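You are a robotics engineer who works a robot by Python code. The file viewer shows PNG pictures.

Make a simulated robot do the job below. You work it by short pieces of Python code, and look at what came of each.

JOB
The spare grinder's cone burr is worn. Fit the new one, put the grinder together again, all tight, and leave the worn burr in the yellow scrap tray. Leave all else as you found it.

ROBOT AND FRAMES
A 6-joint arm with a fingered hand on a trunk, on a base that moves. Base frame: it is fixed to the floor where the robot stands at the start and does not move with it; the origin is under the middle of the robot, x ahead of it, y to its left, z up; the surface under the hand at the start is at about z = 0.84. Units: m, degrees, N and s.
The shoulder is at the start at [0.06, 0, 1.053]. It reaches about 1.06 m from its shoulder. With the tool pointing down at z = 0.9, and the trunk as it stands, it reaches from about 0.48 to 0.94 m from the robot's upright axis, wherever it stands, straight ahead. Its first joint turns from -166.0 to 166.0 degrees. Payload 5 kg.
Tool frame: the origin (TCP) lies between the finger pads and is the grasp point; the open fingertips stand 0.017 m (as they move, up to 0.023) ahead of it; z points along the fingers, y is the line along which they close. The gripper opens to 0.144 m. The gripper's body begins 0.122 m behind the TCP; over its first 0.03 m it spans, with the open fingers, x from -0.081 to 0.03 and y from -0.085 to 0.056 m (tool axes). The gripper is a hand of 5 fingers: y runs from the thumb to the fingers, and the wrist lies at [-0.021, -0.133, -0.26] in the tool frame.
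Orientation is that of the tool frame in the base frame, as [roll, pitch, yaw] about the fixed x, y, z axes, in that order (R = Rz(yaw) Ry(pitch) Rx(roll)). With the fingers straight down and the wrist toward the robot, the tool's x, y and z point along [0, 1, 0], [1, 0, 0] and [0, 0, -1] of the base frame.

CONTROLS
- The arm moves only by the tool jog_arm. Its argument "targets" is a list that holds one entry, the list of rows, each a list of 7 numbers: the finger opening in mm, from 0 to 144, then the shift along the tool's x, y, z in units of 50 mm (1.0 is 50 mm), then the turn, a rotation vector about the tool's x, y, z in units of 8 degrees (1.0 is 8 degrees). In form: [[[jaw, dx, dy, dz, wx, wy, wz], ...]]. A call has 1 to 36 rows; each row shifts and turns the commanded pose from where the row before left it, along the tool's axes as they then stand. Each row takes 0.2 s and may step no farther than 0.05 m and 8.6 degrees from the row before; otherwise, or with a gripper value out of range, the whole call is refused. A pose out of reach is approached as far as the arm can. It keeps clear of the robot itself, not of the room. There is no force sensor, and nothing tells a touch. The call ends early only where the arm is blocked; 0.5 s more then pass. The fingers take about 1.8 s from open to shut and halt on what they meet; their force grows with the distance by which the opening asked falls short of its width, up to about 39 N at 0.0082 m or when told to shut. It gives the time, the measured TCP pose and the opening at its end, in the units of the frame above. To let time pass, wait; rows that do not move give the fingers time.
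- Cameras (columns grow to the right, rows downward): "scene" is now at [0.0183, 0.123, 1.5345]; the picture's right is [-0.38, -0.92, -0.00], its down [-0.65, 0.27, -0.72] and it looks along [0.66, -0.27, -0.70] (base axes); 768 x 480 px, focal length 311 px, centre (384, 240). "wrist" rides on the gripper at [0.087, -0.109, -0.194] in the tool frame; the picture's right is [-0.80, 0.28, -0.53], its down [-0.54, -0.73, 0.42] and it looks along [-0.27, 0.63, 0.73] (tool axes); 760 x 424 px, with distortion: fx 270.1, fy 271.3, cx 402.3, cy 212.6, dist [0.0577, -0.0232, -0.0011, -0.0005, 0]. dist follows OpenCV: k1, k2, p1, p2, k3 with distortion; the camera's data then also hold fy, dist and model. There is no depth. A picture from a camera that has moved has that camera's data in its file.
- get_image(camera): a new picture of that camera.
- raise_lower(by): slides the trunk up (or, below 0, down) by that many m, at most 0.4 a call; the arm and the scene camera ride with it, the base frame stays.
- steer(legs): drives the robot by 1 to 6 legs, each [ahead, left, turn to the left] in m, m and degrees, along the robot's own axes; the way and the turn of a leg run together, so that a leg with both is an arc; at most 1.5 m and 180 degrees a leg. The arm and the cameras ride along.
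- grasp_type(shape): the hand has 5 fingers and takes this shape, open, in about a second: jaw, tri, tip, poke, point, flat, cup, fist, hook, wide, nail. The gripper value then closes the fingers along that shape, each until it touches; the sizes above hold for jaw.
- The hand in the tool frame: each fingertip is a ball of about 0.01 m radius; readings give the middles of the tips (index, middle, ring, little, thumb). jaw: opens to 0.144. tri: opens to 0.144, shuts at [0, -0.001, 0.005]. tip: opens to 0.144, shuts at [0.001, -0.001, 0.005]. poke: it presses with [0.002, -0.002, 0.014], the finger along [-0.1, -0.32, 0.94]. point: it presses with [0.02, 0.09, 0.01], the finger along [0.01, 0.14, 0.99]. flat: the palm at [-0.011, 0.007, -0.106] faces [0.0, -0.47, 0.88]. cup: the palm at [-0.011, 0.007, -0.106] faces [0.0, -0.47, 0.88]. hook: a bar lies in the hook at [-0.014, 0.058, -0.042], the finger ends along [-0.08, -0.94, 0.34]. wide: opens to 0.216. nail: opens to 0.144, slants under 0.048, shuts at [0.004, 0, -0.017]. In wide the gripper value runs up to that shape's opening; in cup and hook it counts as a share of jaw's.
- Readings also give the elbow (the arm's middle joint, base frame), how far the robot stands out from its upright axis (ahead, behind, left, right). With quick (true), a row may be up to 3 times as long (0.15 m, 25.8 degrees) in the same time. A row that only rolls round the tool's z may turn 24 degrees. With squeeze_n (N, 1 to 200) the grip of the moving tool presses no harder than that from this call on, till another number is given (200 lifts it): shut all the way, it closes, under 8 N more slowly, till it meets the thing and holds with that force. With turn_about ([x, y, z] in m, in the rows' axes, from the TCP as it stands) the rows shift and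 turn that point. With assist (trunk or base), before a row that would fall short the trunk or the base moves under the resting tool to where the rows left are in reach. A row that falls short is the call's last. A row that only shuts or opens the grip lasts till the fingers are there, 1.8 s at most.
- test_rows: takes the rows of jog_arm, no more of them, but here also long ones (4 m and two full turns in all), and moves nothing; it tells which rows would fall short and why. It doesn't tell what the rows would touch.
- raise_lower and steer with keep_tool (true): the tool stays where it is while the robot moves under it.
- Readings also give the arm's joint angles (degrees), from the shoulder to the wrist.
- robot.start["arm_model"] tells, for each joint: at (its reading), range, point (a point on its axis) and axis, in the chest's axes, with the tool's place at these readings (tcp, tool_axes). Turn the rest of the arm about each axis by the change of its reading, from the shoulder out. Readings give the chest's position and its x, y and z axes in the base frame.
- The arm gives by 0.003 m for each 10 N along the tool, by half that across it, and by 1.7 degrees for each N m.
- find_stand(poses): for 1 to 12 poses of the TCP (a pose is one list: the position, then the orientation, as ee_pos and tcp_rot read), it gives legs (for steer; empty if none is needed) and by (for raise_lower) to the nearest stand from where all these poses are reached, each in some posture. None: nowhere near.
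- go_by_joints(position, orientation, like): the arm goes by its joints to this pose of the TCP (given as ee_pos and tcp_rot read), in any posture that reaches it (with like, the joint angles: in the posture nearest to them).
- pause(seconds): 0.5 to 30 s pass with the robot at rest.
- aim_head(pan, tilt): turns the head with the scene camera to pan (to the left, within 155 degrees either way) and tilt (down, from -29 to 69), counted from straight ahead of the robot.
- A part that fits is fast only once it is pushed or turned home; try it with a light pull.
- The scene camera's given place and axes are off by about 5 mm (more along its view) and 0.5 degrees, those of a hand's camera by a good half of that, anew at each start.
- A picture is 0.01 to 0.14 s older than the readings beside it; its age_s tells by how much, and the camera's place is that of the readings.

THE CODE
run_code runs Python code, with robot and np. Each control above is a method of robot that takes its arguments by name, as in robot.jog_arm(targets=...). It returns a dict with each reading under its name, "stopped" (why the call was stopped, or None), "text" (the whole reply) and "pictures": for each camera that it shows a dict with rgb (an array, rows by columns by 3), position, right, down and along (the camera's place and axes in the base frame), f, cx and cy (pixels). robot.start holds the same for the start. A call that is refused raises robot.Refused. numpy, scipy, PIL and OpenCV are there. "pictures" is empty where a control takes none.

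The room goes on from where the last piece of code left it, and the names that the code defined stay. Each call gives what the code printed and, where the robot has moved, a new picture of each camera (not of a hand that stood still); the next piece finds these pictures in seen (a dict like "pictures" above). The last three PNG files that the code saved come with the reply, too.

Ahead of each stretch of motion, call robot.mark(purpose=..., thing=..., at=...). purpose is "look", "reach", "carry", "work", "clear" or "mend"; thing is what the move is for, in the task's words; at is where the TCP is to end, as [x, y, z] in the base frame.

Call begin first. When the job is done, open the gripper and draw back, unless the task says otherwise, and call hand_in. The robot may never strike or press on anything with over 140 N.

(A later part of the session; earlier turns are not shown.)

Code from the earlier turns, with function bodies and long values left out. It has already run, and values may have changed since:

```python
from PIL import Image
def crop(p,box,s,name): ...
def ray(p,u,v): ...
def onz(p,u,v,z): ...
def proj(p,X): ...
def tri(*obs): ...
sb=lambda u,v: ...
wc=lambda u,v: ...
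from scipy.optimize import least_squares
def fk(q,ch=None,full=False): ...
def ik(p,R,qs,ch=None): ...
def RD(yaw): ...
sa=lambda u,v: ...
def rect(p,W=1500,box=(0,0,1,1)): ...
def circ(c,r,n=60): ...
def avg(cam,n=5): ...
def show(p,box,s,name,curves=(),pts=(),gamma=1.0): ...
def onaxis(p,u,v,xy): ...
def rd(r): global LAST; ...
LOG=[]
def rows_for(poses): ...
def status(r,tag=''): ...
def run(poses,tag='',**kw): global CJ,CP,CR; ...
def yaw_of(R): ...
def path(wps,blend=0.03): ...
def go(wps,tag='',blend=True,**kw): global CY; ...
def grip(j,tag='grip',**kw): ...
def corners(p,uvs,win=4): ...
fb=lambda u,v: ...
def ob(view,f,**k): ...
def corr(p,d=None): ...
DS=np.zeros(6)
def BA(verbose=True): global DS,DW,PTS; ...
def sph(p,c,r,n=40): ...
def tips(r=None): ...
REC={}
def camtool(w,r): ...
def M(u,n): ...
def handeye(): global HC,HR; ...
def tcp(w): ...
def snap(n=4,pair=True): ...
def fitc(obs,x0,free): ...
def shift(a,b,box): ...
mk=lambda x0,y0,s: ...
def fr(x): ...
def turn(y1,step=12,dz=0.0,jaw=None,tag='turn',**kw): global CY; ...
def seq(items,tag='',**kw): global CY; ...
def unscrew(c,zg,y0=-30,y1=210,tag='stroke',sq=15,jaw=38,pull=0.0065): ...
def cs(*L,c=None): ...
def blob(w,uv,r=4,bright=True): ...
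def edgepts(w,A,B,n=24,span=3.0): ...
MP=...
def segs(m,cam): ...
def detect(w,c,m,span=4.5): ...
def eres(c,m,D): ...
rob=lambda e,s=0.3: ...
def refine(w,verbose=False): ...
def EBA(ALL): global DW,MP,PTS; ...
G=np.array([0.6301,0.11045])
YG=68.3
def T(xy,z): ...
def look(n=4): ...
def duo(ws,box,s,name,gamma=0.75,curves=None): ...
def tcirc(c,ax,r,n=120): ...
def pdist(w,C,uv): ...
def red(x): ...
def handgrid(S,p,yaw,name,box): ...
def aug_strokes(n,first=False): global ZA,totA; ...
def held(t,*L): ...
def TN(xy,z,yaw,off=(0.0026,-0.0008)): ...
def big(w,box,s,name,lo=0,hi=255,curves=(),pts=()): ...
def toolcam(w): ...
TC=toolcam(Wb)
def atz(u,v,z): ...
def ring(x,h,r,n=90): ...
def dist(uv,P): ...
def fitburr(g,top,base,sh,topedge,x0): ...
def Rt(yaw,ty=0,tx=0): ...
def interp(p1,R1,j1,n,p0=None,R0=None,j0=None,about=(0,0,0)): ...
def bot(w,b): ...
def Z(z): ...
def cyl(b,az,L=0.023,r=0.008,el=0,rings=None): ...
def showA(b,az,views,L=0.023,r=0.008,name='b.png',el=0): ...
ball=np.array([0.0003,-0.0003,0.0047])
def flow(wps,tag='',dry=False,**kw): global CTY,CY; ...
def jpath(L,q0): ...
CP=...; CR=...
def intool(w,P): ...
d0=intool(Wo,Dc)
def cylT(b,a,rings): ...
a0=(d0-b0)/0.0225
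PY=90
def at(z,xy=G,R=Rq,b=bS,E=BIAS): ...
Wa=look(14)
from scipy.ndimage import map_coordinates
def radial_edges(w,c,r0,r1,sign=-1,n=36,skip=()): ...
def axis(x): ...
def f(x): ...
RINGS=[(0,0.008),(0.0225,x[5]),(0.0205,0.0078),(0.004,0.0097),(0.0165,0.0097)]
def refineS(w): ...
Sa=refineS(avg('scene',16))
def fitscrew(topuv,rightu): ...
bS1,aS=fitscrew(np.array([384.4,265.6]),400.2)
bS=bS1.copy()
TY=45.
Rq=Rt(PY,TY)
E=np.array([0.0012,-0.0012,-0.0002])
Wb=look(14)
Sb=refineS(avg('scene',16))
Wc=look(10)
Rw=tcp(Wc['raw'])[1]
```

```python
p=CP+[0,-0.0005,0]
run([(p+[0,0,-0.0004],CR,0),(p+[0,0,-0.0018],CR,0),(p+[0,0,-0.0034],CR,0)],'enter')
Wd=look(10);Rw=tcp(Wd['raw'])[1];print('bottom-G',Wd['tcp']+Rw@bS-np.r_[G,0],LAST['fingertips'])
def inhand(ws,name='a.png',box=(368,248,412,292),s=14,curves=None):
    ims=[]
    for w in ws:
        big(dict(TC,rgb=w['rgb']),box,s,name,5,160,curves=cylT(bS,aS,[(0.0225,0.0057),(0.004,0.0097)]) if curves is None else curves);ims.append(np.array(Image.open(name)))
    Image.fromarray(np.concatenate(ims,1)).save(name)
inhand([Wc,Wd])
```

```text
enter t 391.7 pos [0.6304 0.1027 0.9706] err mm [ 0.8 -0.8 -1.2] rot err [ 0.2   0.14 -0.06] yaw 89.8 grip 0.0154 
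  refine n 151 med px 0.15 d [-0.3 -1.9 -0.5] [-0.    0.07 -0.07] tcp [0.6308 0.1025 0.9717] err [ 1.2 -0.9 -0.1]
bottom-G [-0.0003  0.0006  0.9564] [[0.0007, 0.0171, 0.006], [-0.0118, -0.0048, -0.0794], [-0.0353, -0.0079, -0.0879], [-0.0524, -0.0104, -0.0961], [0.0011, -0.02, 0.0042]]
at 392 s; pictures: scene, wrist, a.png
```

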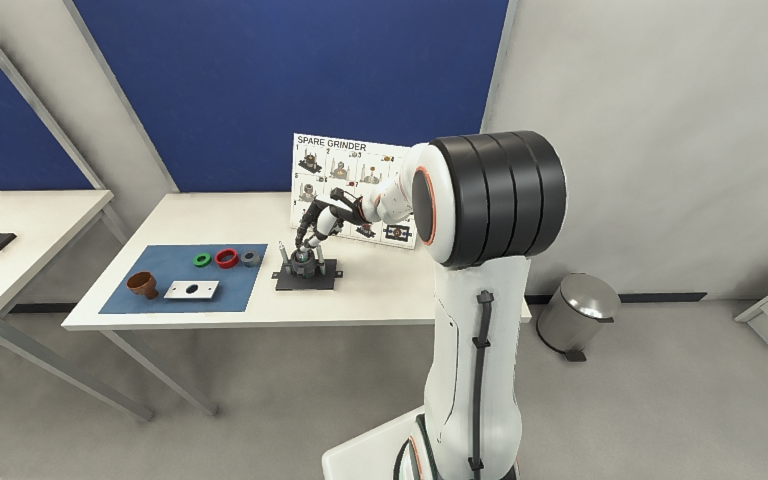

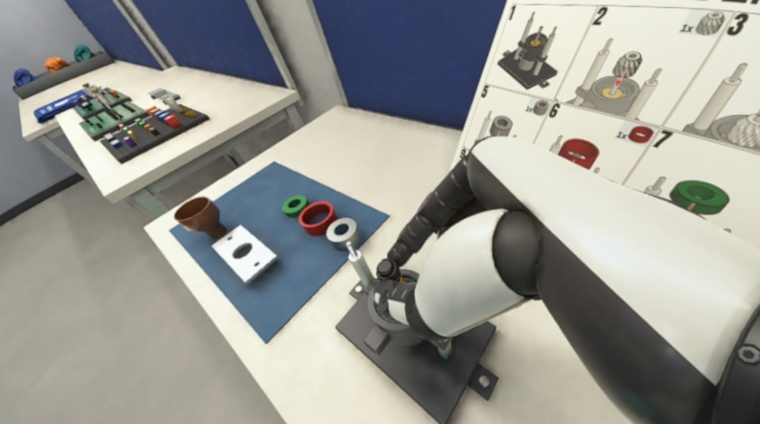

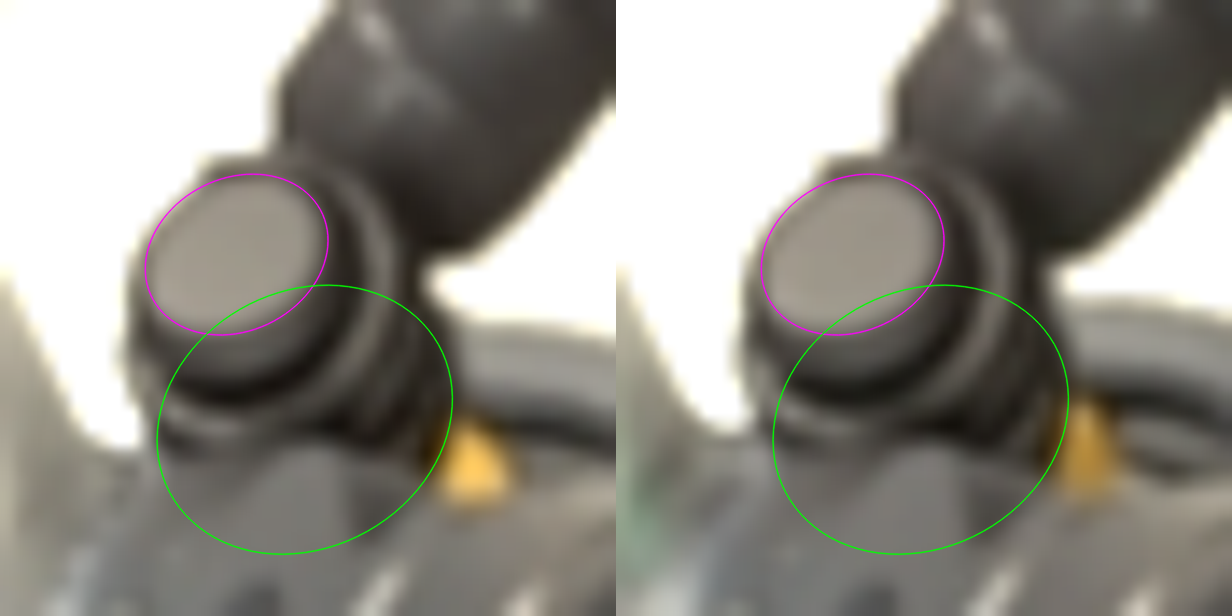

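```python
p=CP+[0.0001,-0.0003,0]
run([(p+[0,0,-0.002],CR,0),(p+[0,0,-0.004],CR,0),(p+[0,0,-0.0055],CR,0)],'enter')
We=look(10);Rw=tcp(We['raw'])[1];print('bottom-G',We['tcp']+Rw@bS-np.r_[G,0],LAST['fingertips'])
inhand([Wd,We])
Sb=refineS(avg('scene',16));gS=big(Sb,(286,230,316,262),22,'b.png',5,200,curves=cs((0.9485,0.0093),(0.941,0.0093)))
```

```text
enter t 392.5 pos [0.631  0.1027 0.9673] err mm [ 1.3 -0.5  1. ] rot err [ 0.1   0.07 -0.13] yaw 89.8 grip 0.0156 
  refine n 151 med px 0.15 d [ 0.2 -1.2 -0.5] [-0.1   0.03 -0.08] tcp [0.6311 0.1023 0.9669] err [ 1.4 -0.9  0.6]
bottom-G [0.     0.0004 0.9516] [[0.0007, 0.0171, 0.006], [-0.0118, -0.0048, -0.0794], [-0.0353, -0.0079, -0.0879], [-0.0524, -0.0104, -0.0961], [0.0011, -0.02, 0.0042]]
  scene refine 214 0.13 [ 0.1 -0.   0.5] [-0.04 -0.02  0.02]
at 392 s; pictures: scene, wrist, a.png, b.png
```

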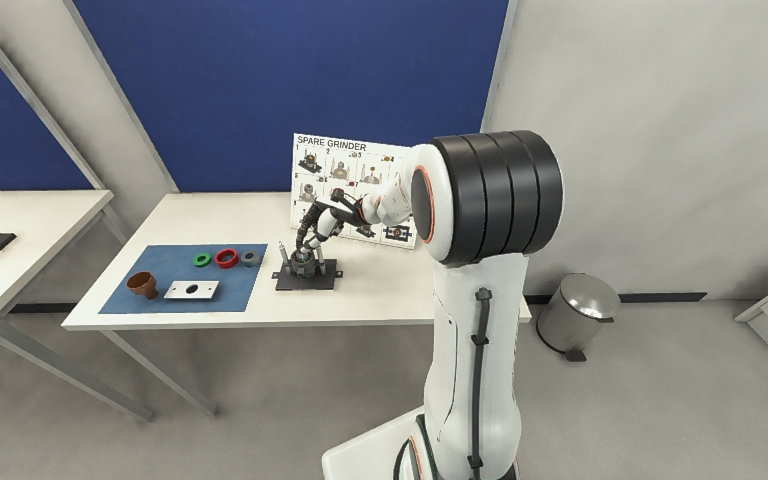

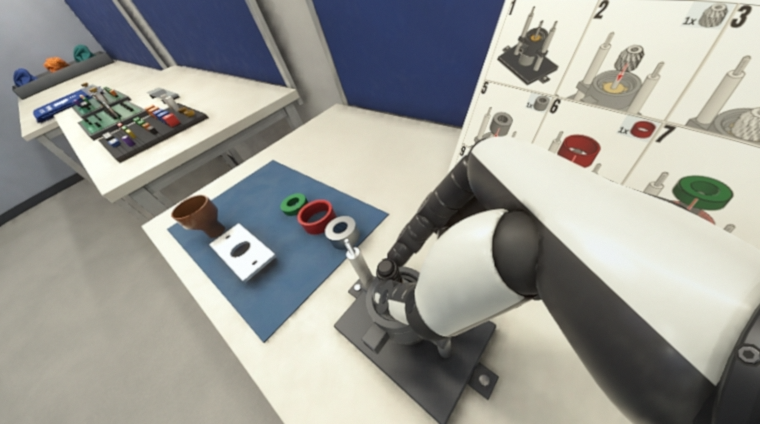

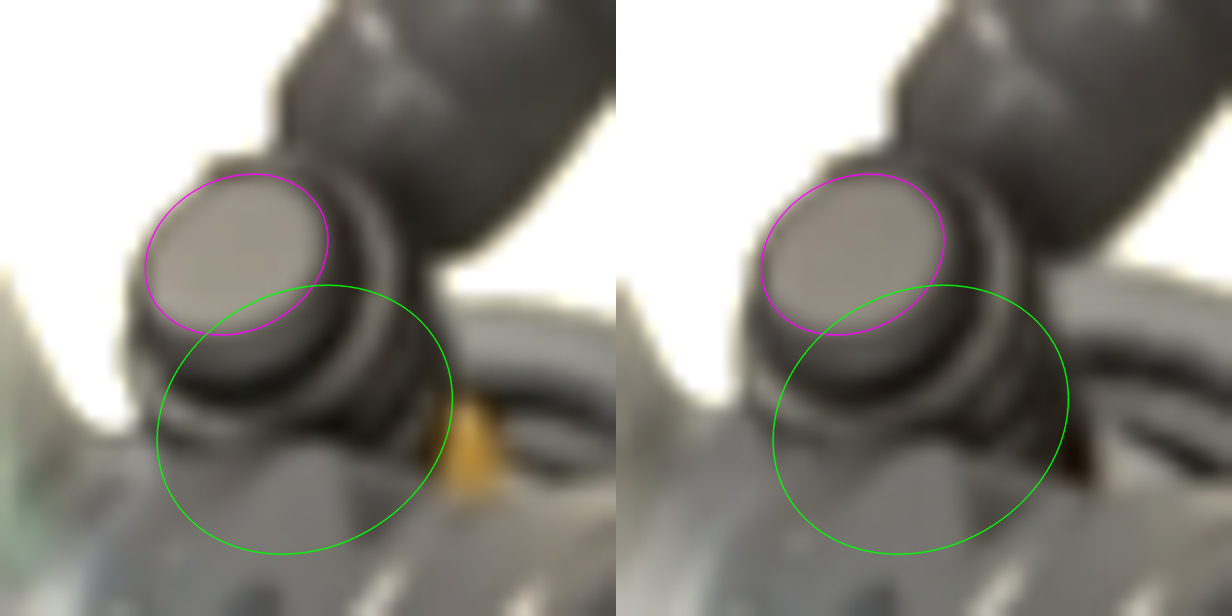

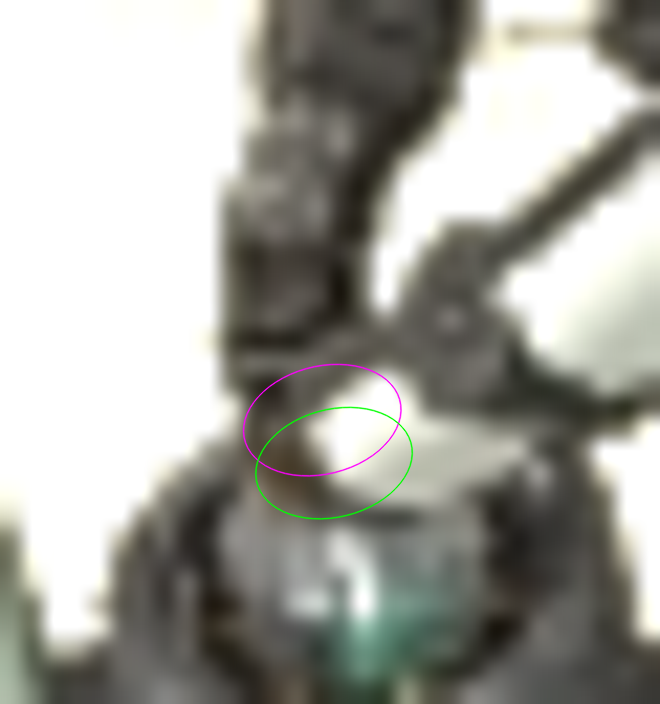

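```python
robot.mark(purpose='work',thing='feed-screw nut of the cone burr',at=[*map(float,G),0.965])
ZA=0.9682
grip(30,'open')
L=interp(T(G,ZA),RD(YG+63),30,8,about=ball)
run(L,'upright');CY=YG+63;CTY=0.
Wa=look(10);print(LAST['fingertips'])
g=big(Wa,(365,240,425,305),12,'a.png',5,160,curves=cs((0.9745,0.0057),(0.952,0.008),(0.9485,0.0093)))
```

```text
open t 394.0 pos [0.631  0.1029 0.967 ] err mm [ 1.3 -0.3  0.7] rot err [ 0.1   0.07 -0.03] yaw 89.9 grip 0.03 
upright t 396.3 pos [0.6297 0.1102 0.968 ] err mm [ 0.5 -0.6  0.4] rot err [-0.21  0.08 -0.2 ] yaw 131.1 grip 0.03 
  refine n 160 med px 0.13 d [ 0.2 -0.6 -0.6] [-0.06 -0.01 -0.06] tcp [0.6301 0.1101 0.9688] err [ 0.9 -0.7  1.2]
[[0.0001, 0.0255, 0.0058], [-0.012, -0.0058, -0.0673], [-0.035, -0.0104, -0.0792], [-0.0519, -0.0124, -0.0882], [0.0003, -0.0259, 0.0041]]
at 396 s; pictures: scene, wrist, a.png
```

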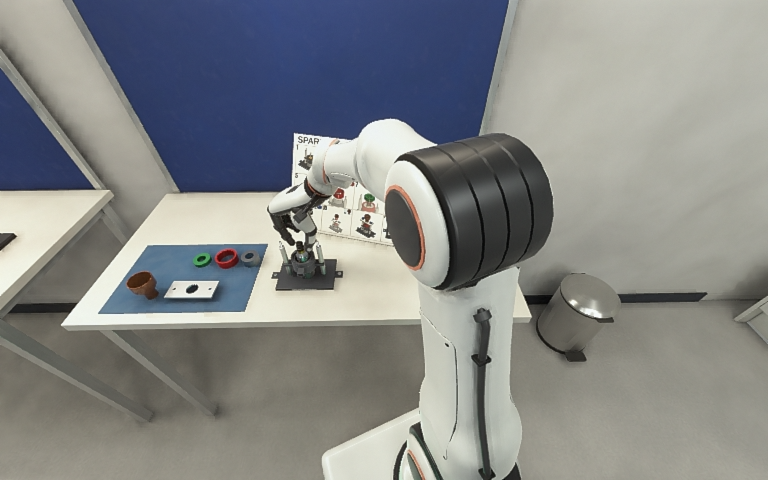

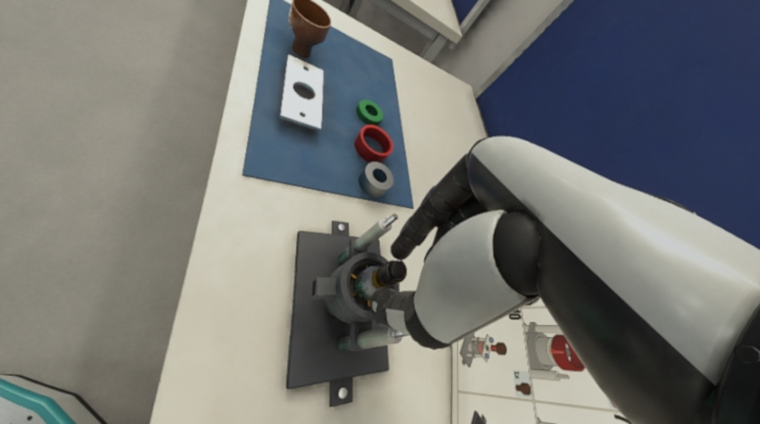

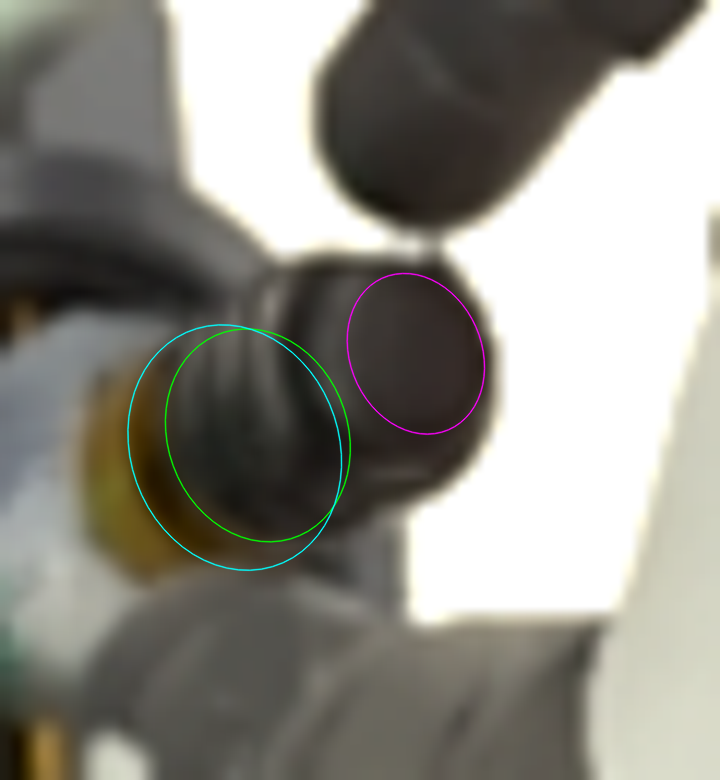

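```python
totA=0
def aug_on(n,first=False,sq=14,push=0.0009):
    global totA,ZA
    out=[]
    for k in range(n):
        pre=[] if (first and k==0) else [('jaw',29),('turn',YG+63,21)]
        p0=T(G,ZA)
        # approach height is reached during the back turn
        L=[]
        if not (first and k==0):
            L+=[(CP.copy(),CR,29)]+[(CP+(p0-CP)*i/6,RD(YG-63+21*i),29) for i in range(1,7)]
        L+=[(p0,RD(YG+63),0)]
        run(L,'grip',squeeze_n=sq);a=avg('wrist',4)
        run([(p0-[0,0,push*min(1,i/2)+0.0004*i/9],RD(YG+63-14*i),0) for i in range(1,10)],'stroke');totA+=126;ZA-=0.00042
        b=look(4);out.append((a,b));print('total',totA,LAST['fingertips'][0],LAST['fingertips'][4])
    global CY;CY=YG-63
    return out
def pairs(H,name='a.png',box=(372,248,416,292),s=8):
    cols=[]
    for a,b in H:
        ims=[]
        for w in (a,b):
            big(dict(TC,rgb=w['rgb']),box,s,name,5,140);ims.append(np.array(Image.open(name)))
        cols.append(np.concatenate(ims,0))
    Image.fromarray(np.concatenate(cols,1)).save(name)
H=aug_on(3,True);pairs(H,s=11)
```

```text
grip t 398.1 pos [0.6296 0.11   0.9679] err mm [ 0.4 -0.9  0.3] rot err [ 0.   0.  -0.2] yaw 131.1 grip 0.0137 
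stroke t 401.0 pos [0.6296 0.1086 0.966 ] err mm [ 0.4 -2.3 -0.3] rot err [ 0.1   0.01 -0.2 ] yaw 5.1 grip 0.014 
  refine n 97 med px 0.09 d [ 0.3 -1.5 -0.2] [0.14 0.05 0.04] tcp [0.629  0.1104 0.9673] err [-0.2 -0.5  1. ]
total 126 [0.0007, 0.0161, 0.0061] [-0.0004, -0.018, 0.004]
grip t 406.7 pos [0.6296 0.1086 0.9664] err mm [ 0.4 -2.3 -0.8] rot err [ 0.21 -0.08 -0.1 ] yaw 131.2 grip 0.0186 
stroke t 409.4 pos [0.6301 0.1088 0.966 ] err mm [ 0.9 -2.1  0.1] rot err [-0.05 -0.51 -0.1 ] yaw 5.2 grip 0.018 
  refine n 97 med px 0.08 d [-0.6  0.3 -0.3] [-0.03 -0.02  0.06] tcp [0.6301 0.1103 0.9673] err [ 0.9 -0.6  1.4]
total 252 [0.0004, 0.0167, 0.0049] [0.0003, -0.0179, 0.0044]
grip t 414.4 pos [0.6281 0.1082 0.9661] err mm [-1.1 -2.6 -0.7] rot err [-0.08 -0.07 -0.3 ] yaw 131.0 grip 0.0175 
stroke t 417.1 pos [0.6287 0.1094 0.9661] err mm [-0.5 -1.5  0.6] rot err [-0.17 -0.32 -0.2 ] yaw 5.1 grip 0.0184 
  refine n 97 med px 0.07 d [-0.2 -0.1 -0.2] [ 0.05 -0.03 -0.02] tcp [0.6296 0.1103 0.9665] err [ 0.4 -0.6  1. ]
total 378 [0.0, 0.0174, 0.0051] [-0.0012, -0.0181, 0.0035]
at 417 s; pictures: scene, wrist, a.png
```

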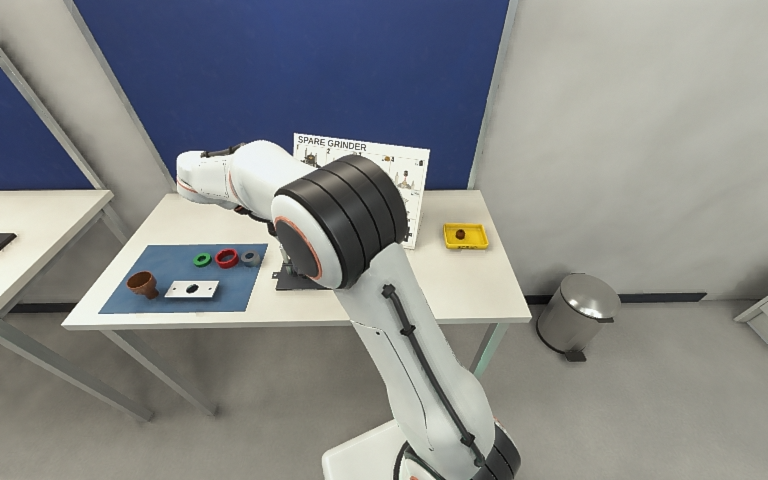

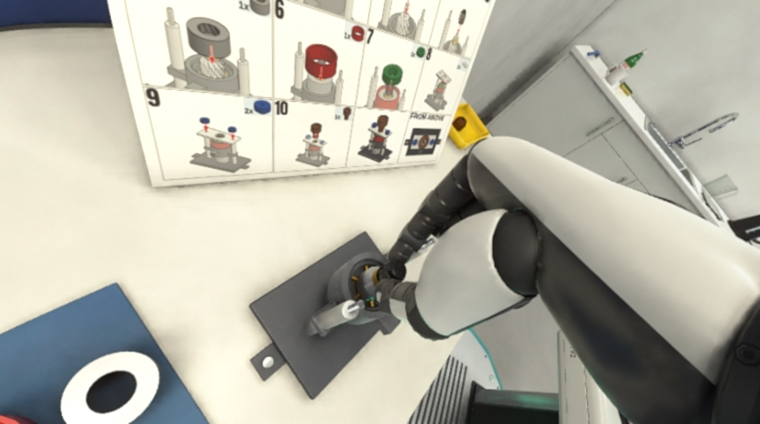

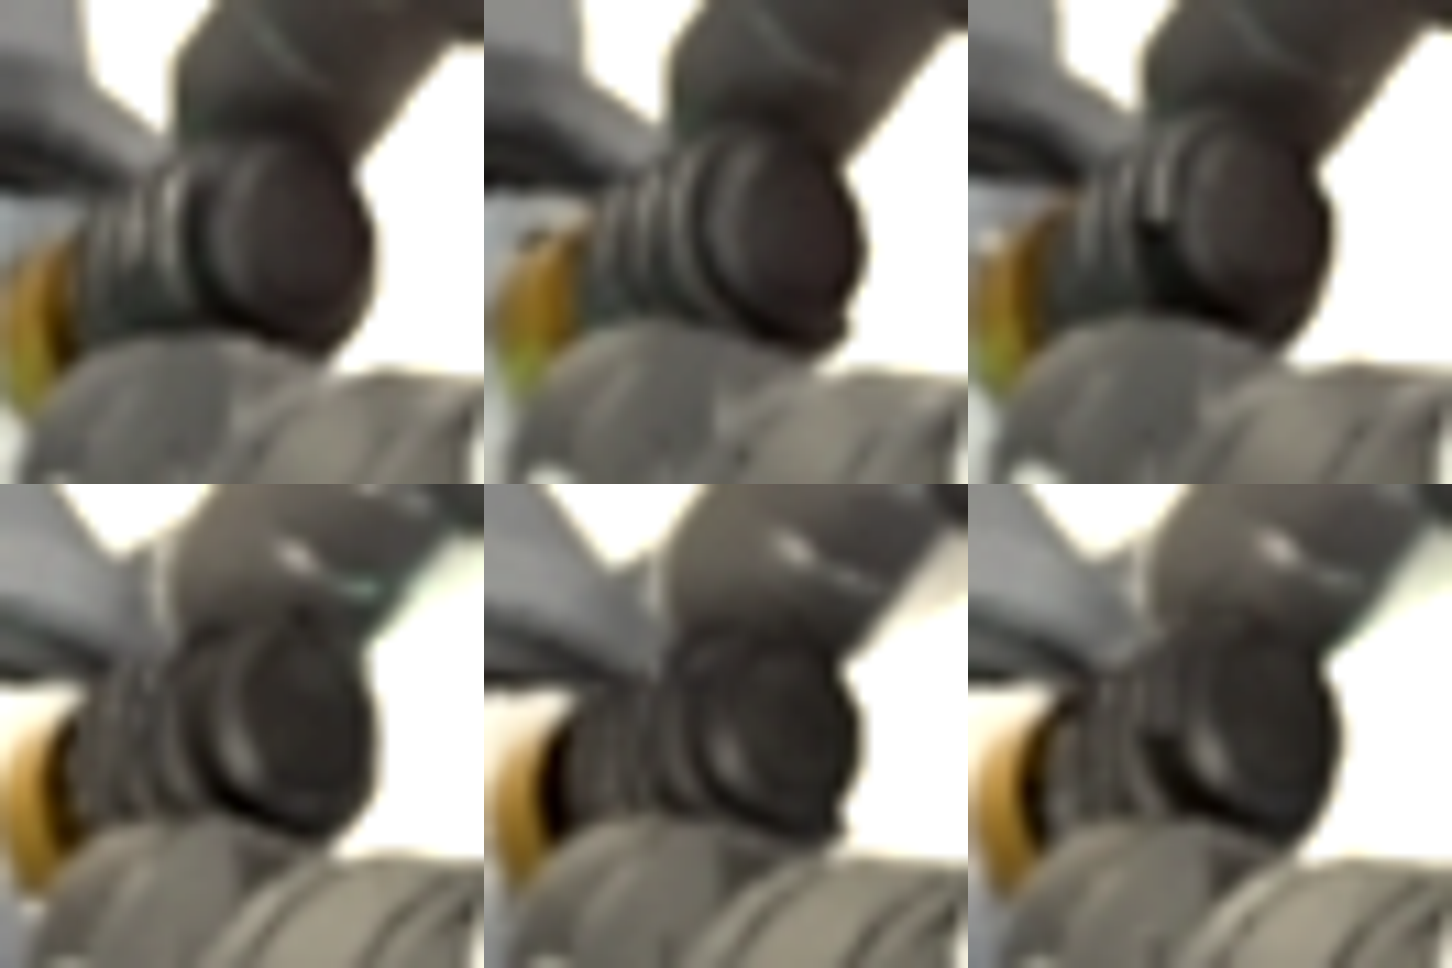

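```python
print([(l[3]['time_s'],l[3]['grip_width']) for l in LOG if l[0] in('stroke','twist') and 200<l[3]['time_s']<280])
H+=aug_on(4,push=0.0006);pairs(H[3:],s=8)
def topz(w):
    c=w if 'D' in w else refine(w)
    im=c['rgb'].astype(float).mean(2);uv=np.ravel(proj(c,np.r_[G,ZA+0.006]));best=[]
    for dv in (-1,0,1,2):
        uu=np.arange(uv[0]+3,uv[0]+14,0.05);v=map_coordinates(im,[np.full_like(uu,uv[1]+dv),uu],order=1);i=np.argmax(v>(v[0]+v[-1])/2);best.append(uu[i])
    u=max(best);zs=np.arange(0.960,0.985,0.0001)
    us=[proj(c,circ([*G,z-0.002],0.0076))[:,0].max() for z in zs]
    return round(float(np.interp(u,us,zs)),4)
print('start',topz(Wa),[topz(a) for a,b in H],'end',[topz(b) for a,b in H],'orig',topz(REC['auger']['Wopen']),topz(REC['auger']['W']))
```

```text
[(208.1, 0.0145), (209.3, 0.0148), (216.7, 0.0148), (223.6, 0.0132), (230.9, 0.0125), (237.9, 0.0151), (244.9, 0.0163), (251.7, 0.0152), (258.7, 0.0166), (265.9, 0.0141), (273.0, 0.0147)]
grip t 422.1 pos [0.632  0.1078 0.9668] err mm [ 2.8 -3.   0.5] rot err [-0.14  0.01 -0.1 ] yaw 131.2 grip 0.0152 
stroke t 424.9 pos [0.6292 0.1093 0.9661] err mm [ 0.  -1.6  0.8] rot err [ 0.1   0.01 -0.1 ] yaw 5.2 grip 0.0152 
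  refine n 98 med px 0.08 d [-0.8 -0.2  0.4] [ 0.01 -0.05  0.08] tcp [0.6289 0.1096 0.9667] err [-0.3 -1.2  1.3]
total 504 [0.0002, 0.0159, 0.0057] [-0.0021, -0.0187, 0.0034]
grip t 429.9 pos [0.6297 0.1087 0.9671] err mm [ 0.5 -2.1  1.2] rot err [-0.36 -0.05 -0.2 ] yaw 131.1 grip 0.0134 
stroke t 432.5 pos [0.6298 0.1086 0.9657] err mm [ 0.6 -2.3  0.8] rot err [-0.34 -0.63 -0.2 ] yaw 5.1 grip 0.0123 
  refine n 97 med px 0.1 d [ 0.1  0.1 -0.3] [ 0.09 -0.06 -0.14] tcp [0.6299 0.1097 0.9668] err [ 0.7 -1.2  1.9]
total 630 [0.0015, 0.0167, 0.0055] [-0.002, -0.0193, 0.0037]
grip t 437.5 pos [0.6299 0.1089 0.966 ] err mm [ 0.7 -2.   0.5] rot err [-0.06  0.22  0.  ] yaw 131.3 grip 0.0134 
stroke t 440.3 pos [0.6284 0.1078 0.9653] err mm [-0.8 -3.   0.8] rot err [-0.18 -0.22 -0.1 ] yaw 5.2 grip 0.0148 
  refine n 98 med px 0.08 d [-0.1  0.  -0.8] [-0.01 -0.02  0.01] tcp [0.6294 0.1096 0.9662] err [ 0.2 -1.2  1.7]
total 756 [0.0011, 0.0161, 0.0051] [0.0005, -0.0199, 0.0043]
grip t 445.5 pos [0.6306 0.1088 0.9685] err mm [ 1.4 -2.1  3.4] rot err [ 0.27 -0.16 -0.1 ] yaw 131.2 grip 0.0152 
stroke t 448.4 pos [0.6298 0.1094 0.9664] err mm [ 0.6 -1.5  2.3] rot err [-0.13  0.29 -0.3 ] yaw 5.0 grip 0.015 
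  refine n 97 med px 0.09 d [-0.  -0.3  0. ] [0.   0.04 0.05] tcp [0.6293 0.1101 0.9666] err [ 0.1 -0.8  2.6]
total 882 [0.0009, 0.0159, 0.0058] [-0.0007, -0.0189, 0.0039]
start 0.9756 [0.9755, 0.9744, 0.9731, 0.9744, 0.9724, 0.9721, 0.9736] end [0.9758, 0.9741, 0.9734, 0.9745, 0.973, 0.9723, 0.9732] orig 0.9705 0.9704
at 448 s; pictures: scene, wrist, a.png
```

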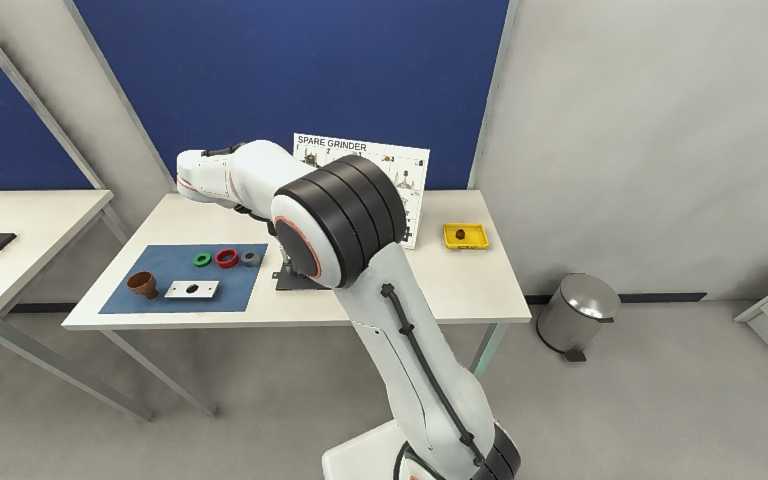

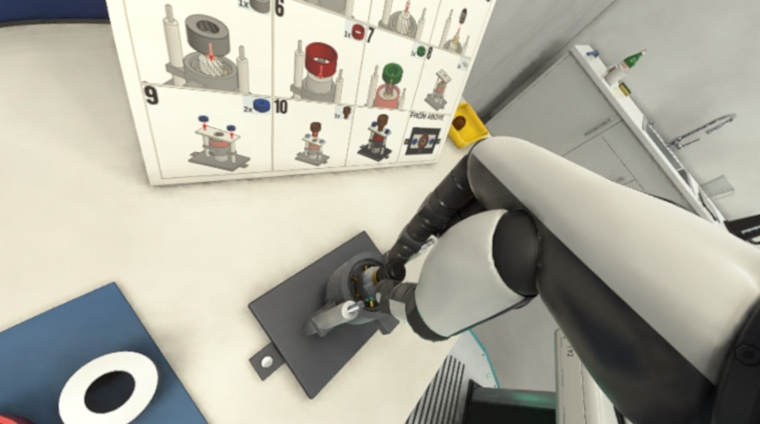

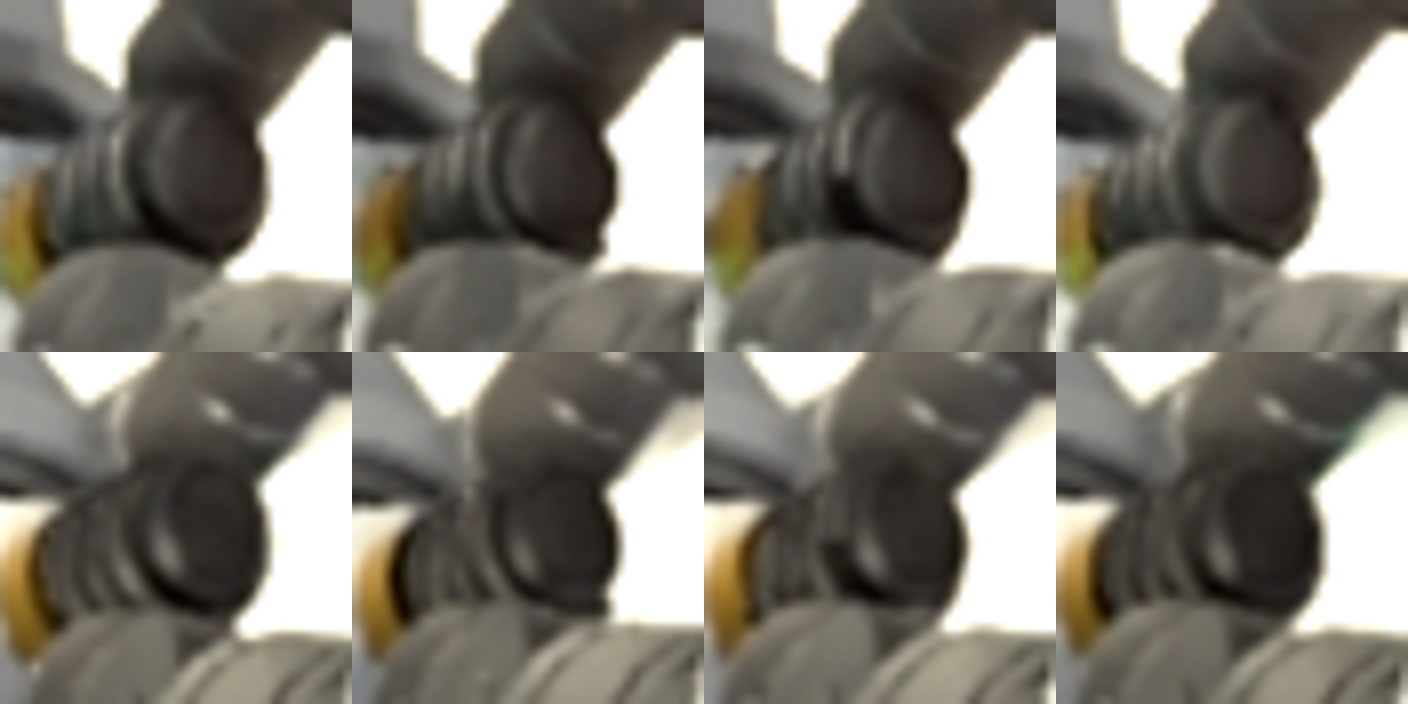

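```python
H+=aug_on(2,sq=16,push=0.0002);pairs(H[6:],s=11)
print([topz(a) for a,b in H[7:]],[topz(b) for a,b in H[7:]])
```

```text
grip t 453.2 pos [0.6303 0.1091 0.9661] err mm [ 1.1 -1.8  1.4] rot err [-0.08 -0.07 -0.2 ] yaw 131.1 grip 0.0179 
stroke t 456.0 pos [0.63   0.1094 0.966 ] err mm [ 0.8 -1.5  1.9] rot err [-0.07 -0.31 -0.3 ] yaw 5.0 grip 0.0161 
  refine n 99 med px 0.09 d [-0.3 -1.1 -1.1] [ 0.11 -0.05  0.01] tcp [0.6297 0.11   0.9661] err [ 0.5 -0.8  2. ]
total 1008 [-0.0002, 0.0156, 0.0053] [-0.0012, -0.02, 0.0041]
grip t 460.8 pos [0.6299 0.1097 0.9649] err mm [ 0.7 -1.1  0.7] rot err [0.08 0.21 0.  ] yaw 131.3 grip 0.0138 
stroke t 463.6 pos [0.6288 0.1086 0.9646] err mm [-0.4 -2.3  1. ] rot err [-0.17 -0.32 -0.2 ] yaw 5.1 grip 0.0143 
  refine n 99 med px 0.07 d [-0.8 -0.1  0.5] [ 0.   -0.01  0.08] tcp [0.6303 0.1102 0.9656] err [ 1.1 -0.6  1.9]
total 1134 [0.0009, 0.0157, 0.0052] [-0.0019, -0.0177, 0.003]
[0.9718, 0.9712] [0.9715, 0.9712]
at 464 s; pictures: scene, wrist, a.png
```

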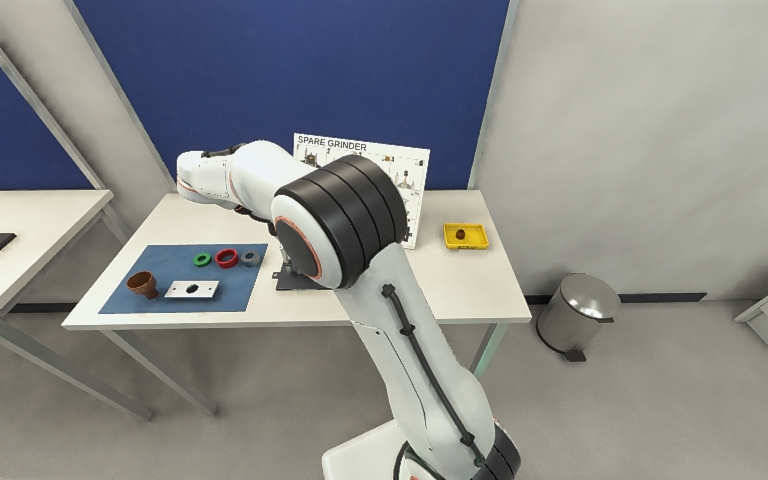

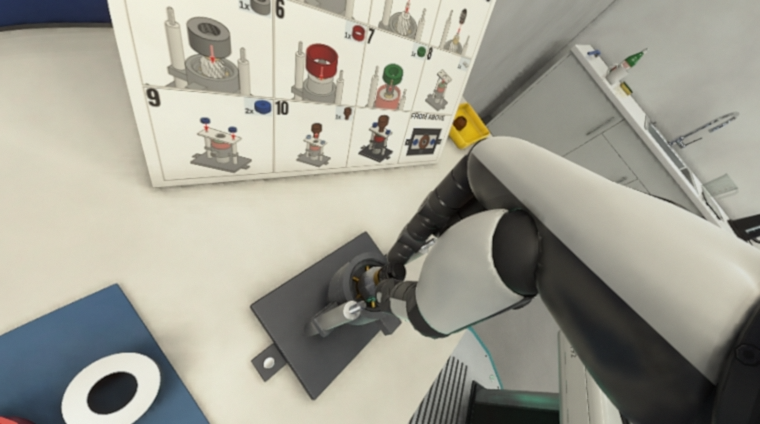

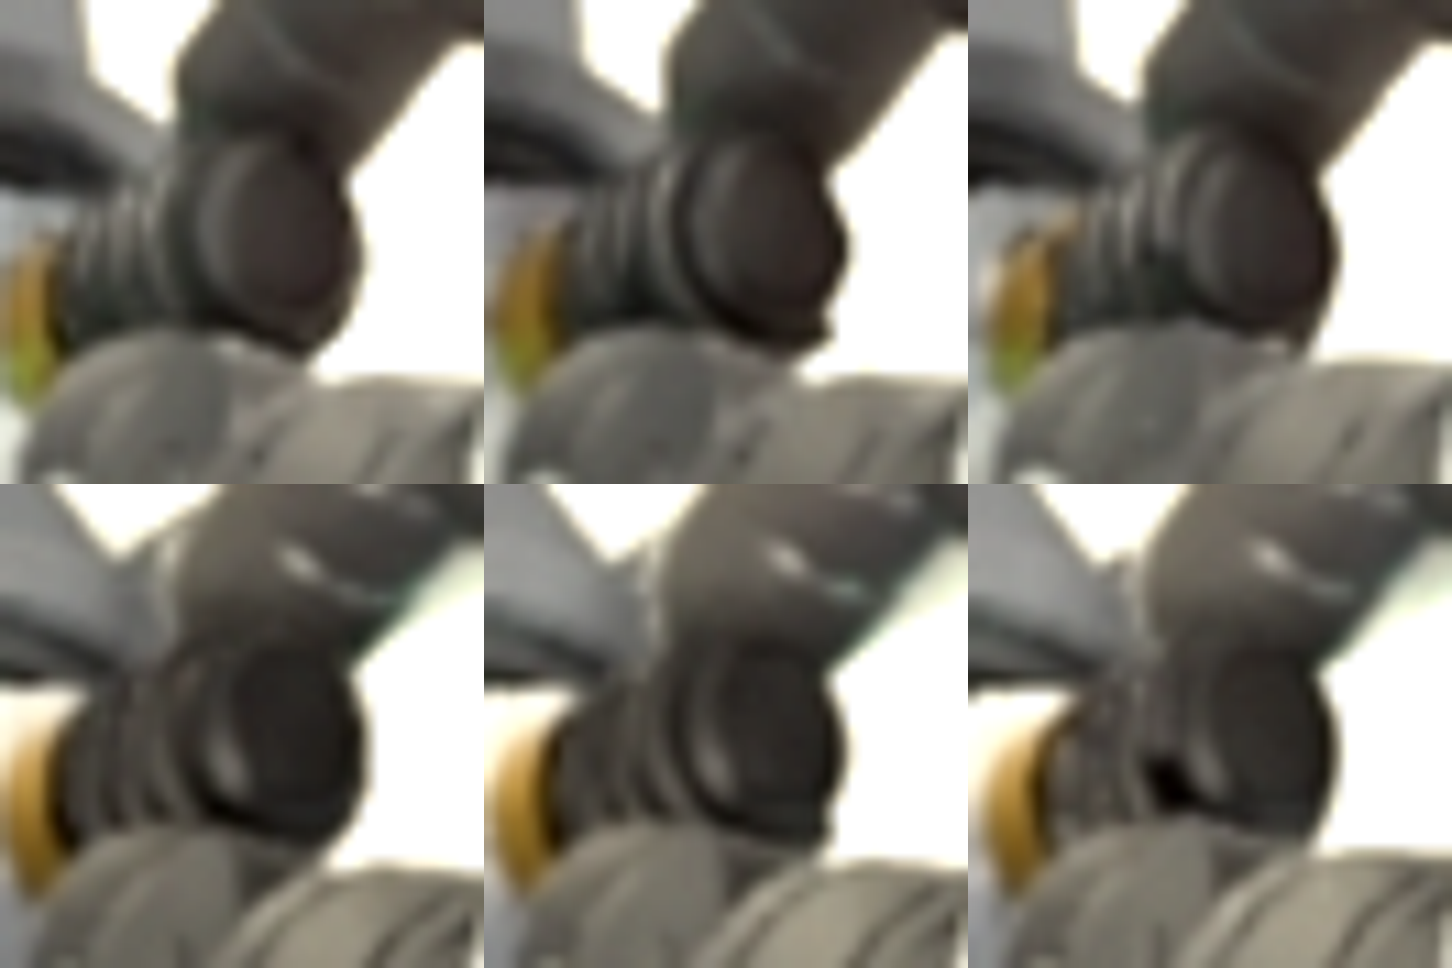

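```python
ZA=0.9646
H+=aug_on(1,sq=20,push=0.0);pairs(H[7:],s=11)
print([topz(a) for a,b in H[9:]],[topz(b) for a,b in H[9:]])
```

```text
grip t 468.3 pos [0.6302 0.1077 0.9668] err mm [ 1.  -3.2  2.8] rot err [-0.07  0.08 -0.2 ] yaw 131.1 grip 0.0137 
stroke t 471.2 pos [0.6278 0.108  0.966 ] err mm [-1.4 -2.9  2.4] rot err [-0.09 -0.11  0.1 ] yaw 5.4 grip 0.0133 
  refine n 100 med px 0.1 d [-0.4  0.  -1.7] [ 0.01 -0.09 -0.03] tcp [0.6288 0.109  0.9668] err [-0.4 -1.8  3.2]
total 1260 [0.0024, 0.0157, 0.0051] [-0.0071, -0.0171, 0.003]
[0.9724] [0.971]
at 471 s; pictures: scene, wrist, a.png
```

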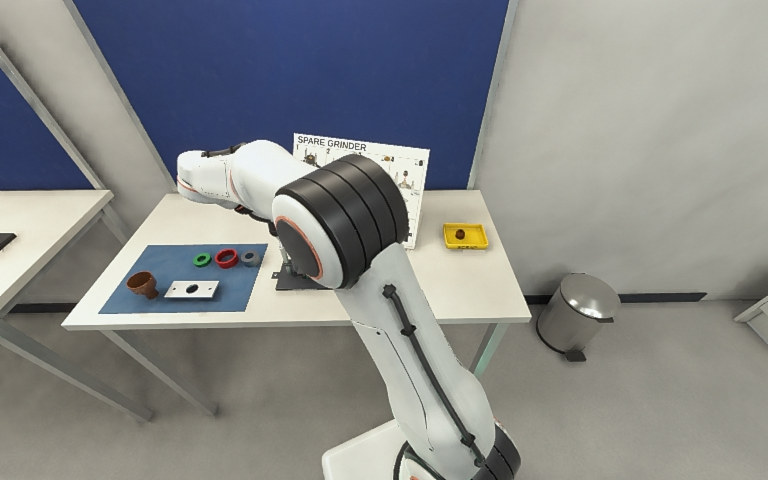

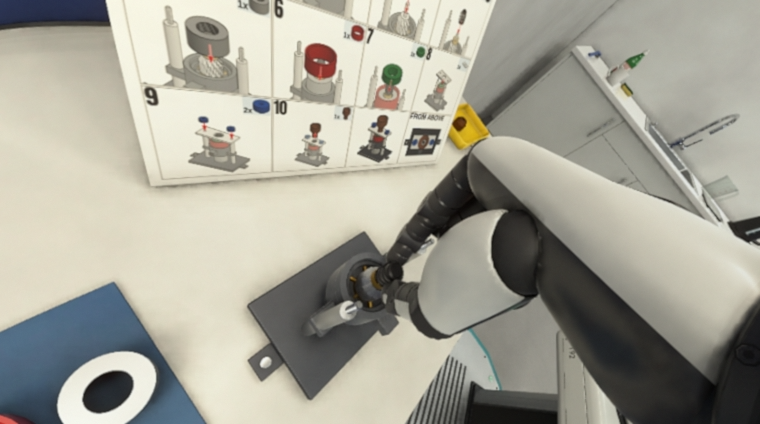

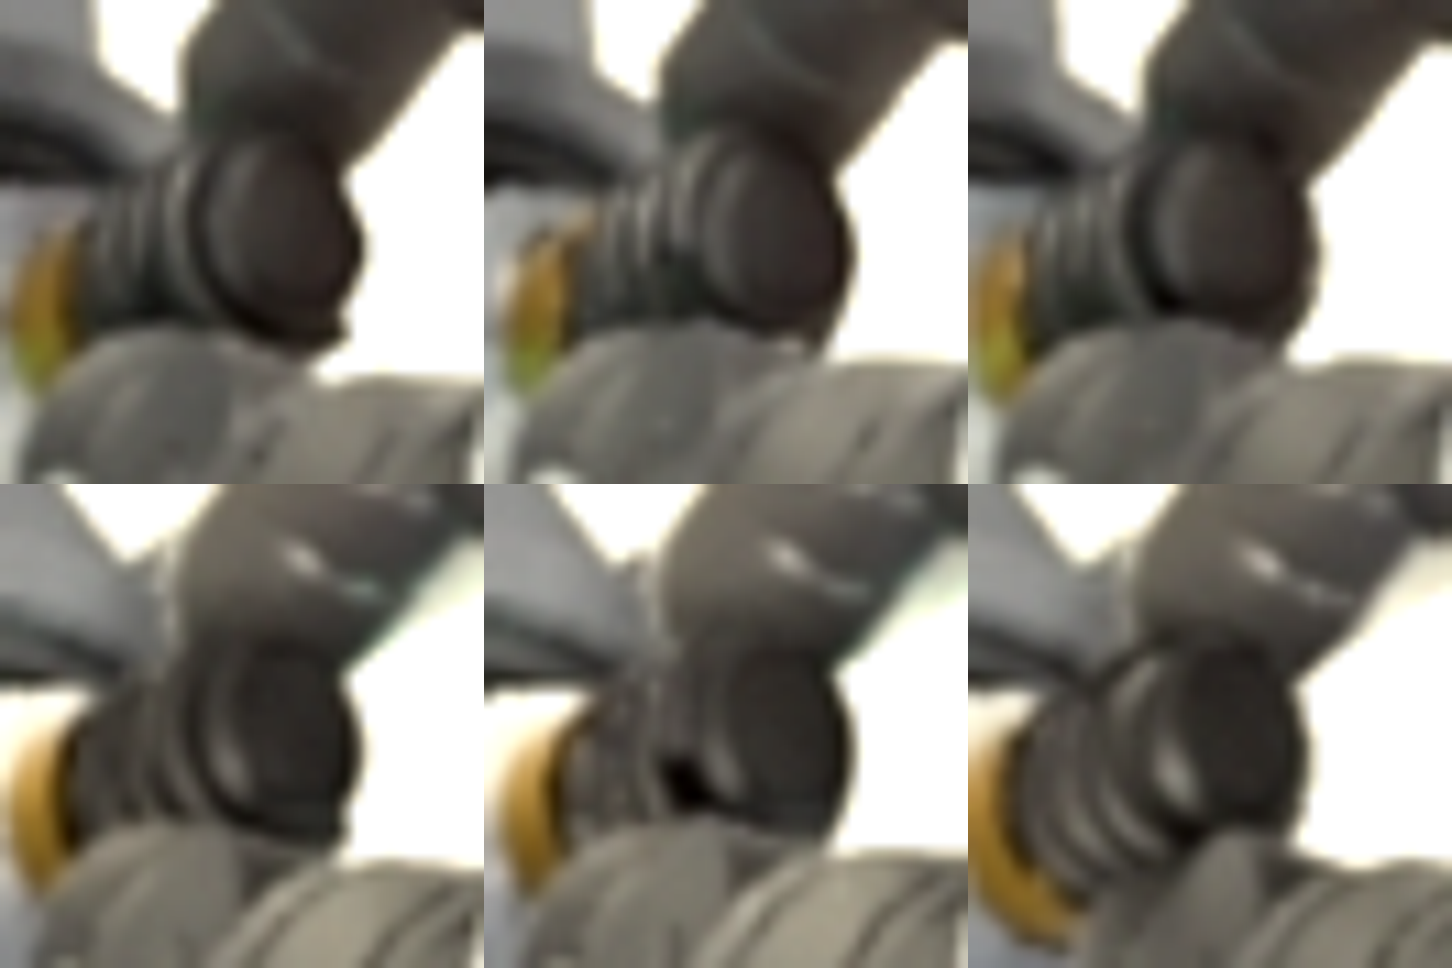

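```python
p0=T(G,0.9645)
seq([('jaw',29),('to',p0),('turn',YG,21)],'back')
P1=look(12)
def ring_unwrap(w,z,r,n=360):
    th=np.radians(np.arange(n));P=np.c_[G[0]+r*np.cos(th),G[1]+r*np.sin(th),np.full(n,z)];uv=proj(w,P)
    return map_coordinates(w['rgb'].astype(float).mean(2),[uv[:,1],uv[:,0]],order=3)
ims=[]
for w in (REC['auger']['Wopen'],P1):
    uv=proj(w,np.r_[G,0.962]).round();big(w,(uv[0]-24,uv[1]-20,uv[0]+22,uv[1]+20),16,'a.png',5,130,curves=cs((0.971,0.0057),(0.9485,0.008)));ims.append(np.array(Image.open('a.png')))
Image.fromarray(np.concatenate(ims,1)).save('a.png');print(topz(P1))
```

```text
back t 473.7 pos [0.6298 0.1075 0.9671] err mm [ 0.6 -3.4  3.2] rot err [-0.13 -0.06  0.  ] yaw 68.3 grip 0.0275 
  refine n 154 med px 0.09 d [ 0.2 -1.3 -1. ] [ 0.05  0.02 -0.06] tcp [0.6296 0.1096 0.9667] err [ 0.4 -1.3  2.8]
0.9718
at 474 s; pictures: scene, wrist, a.png
```

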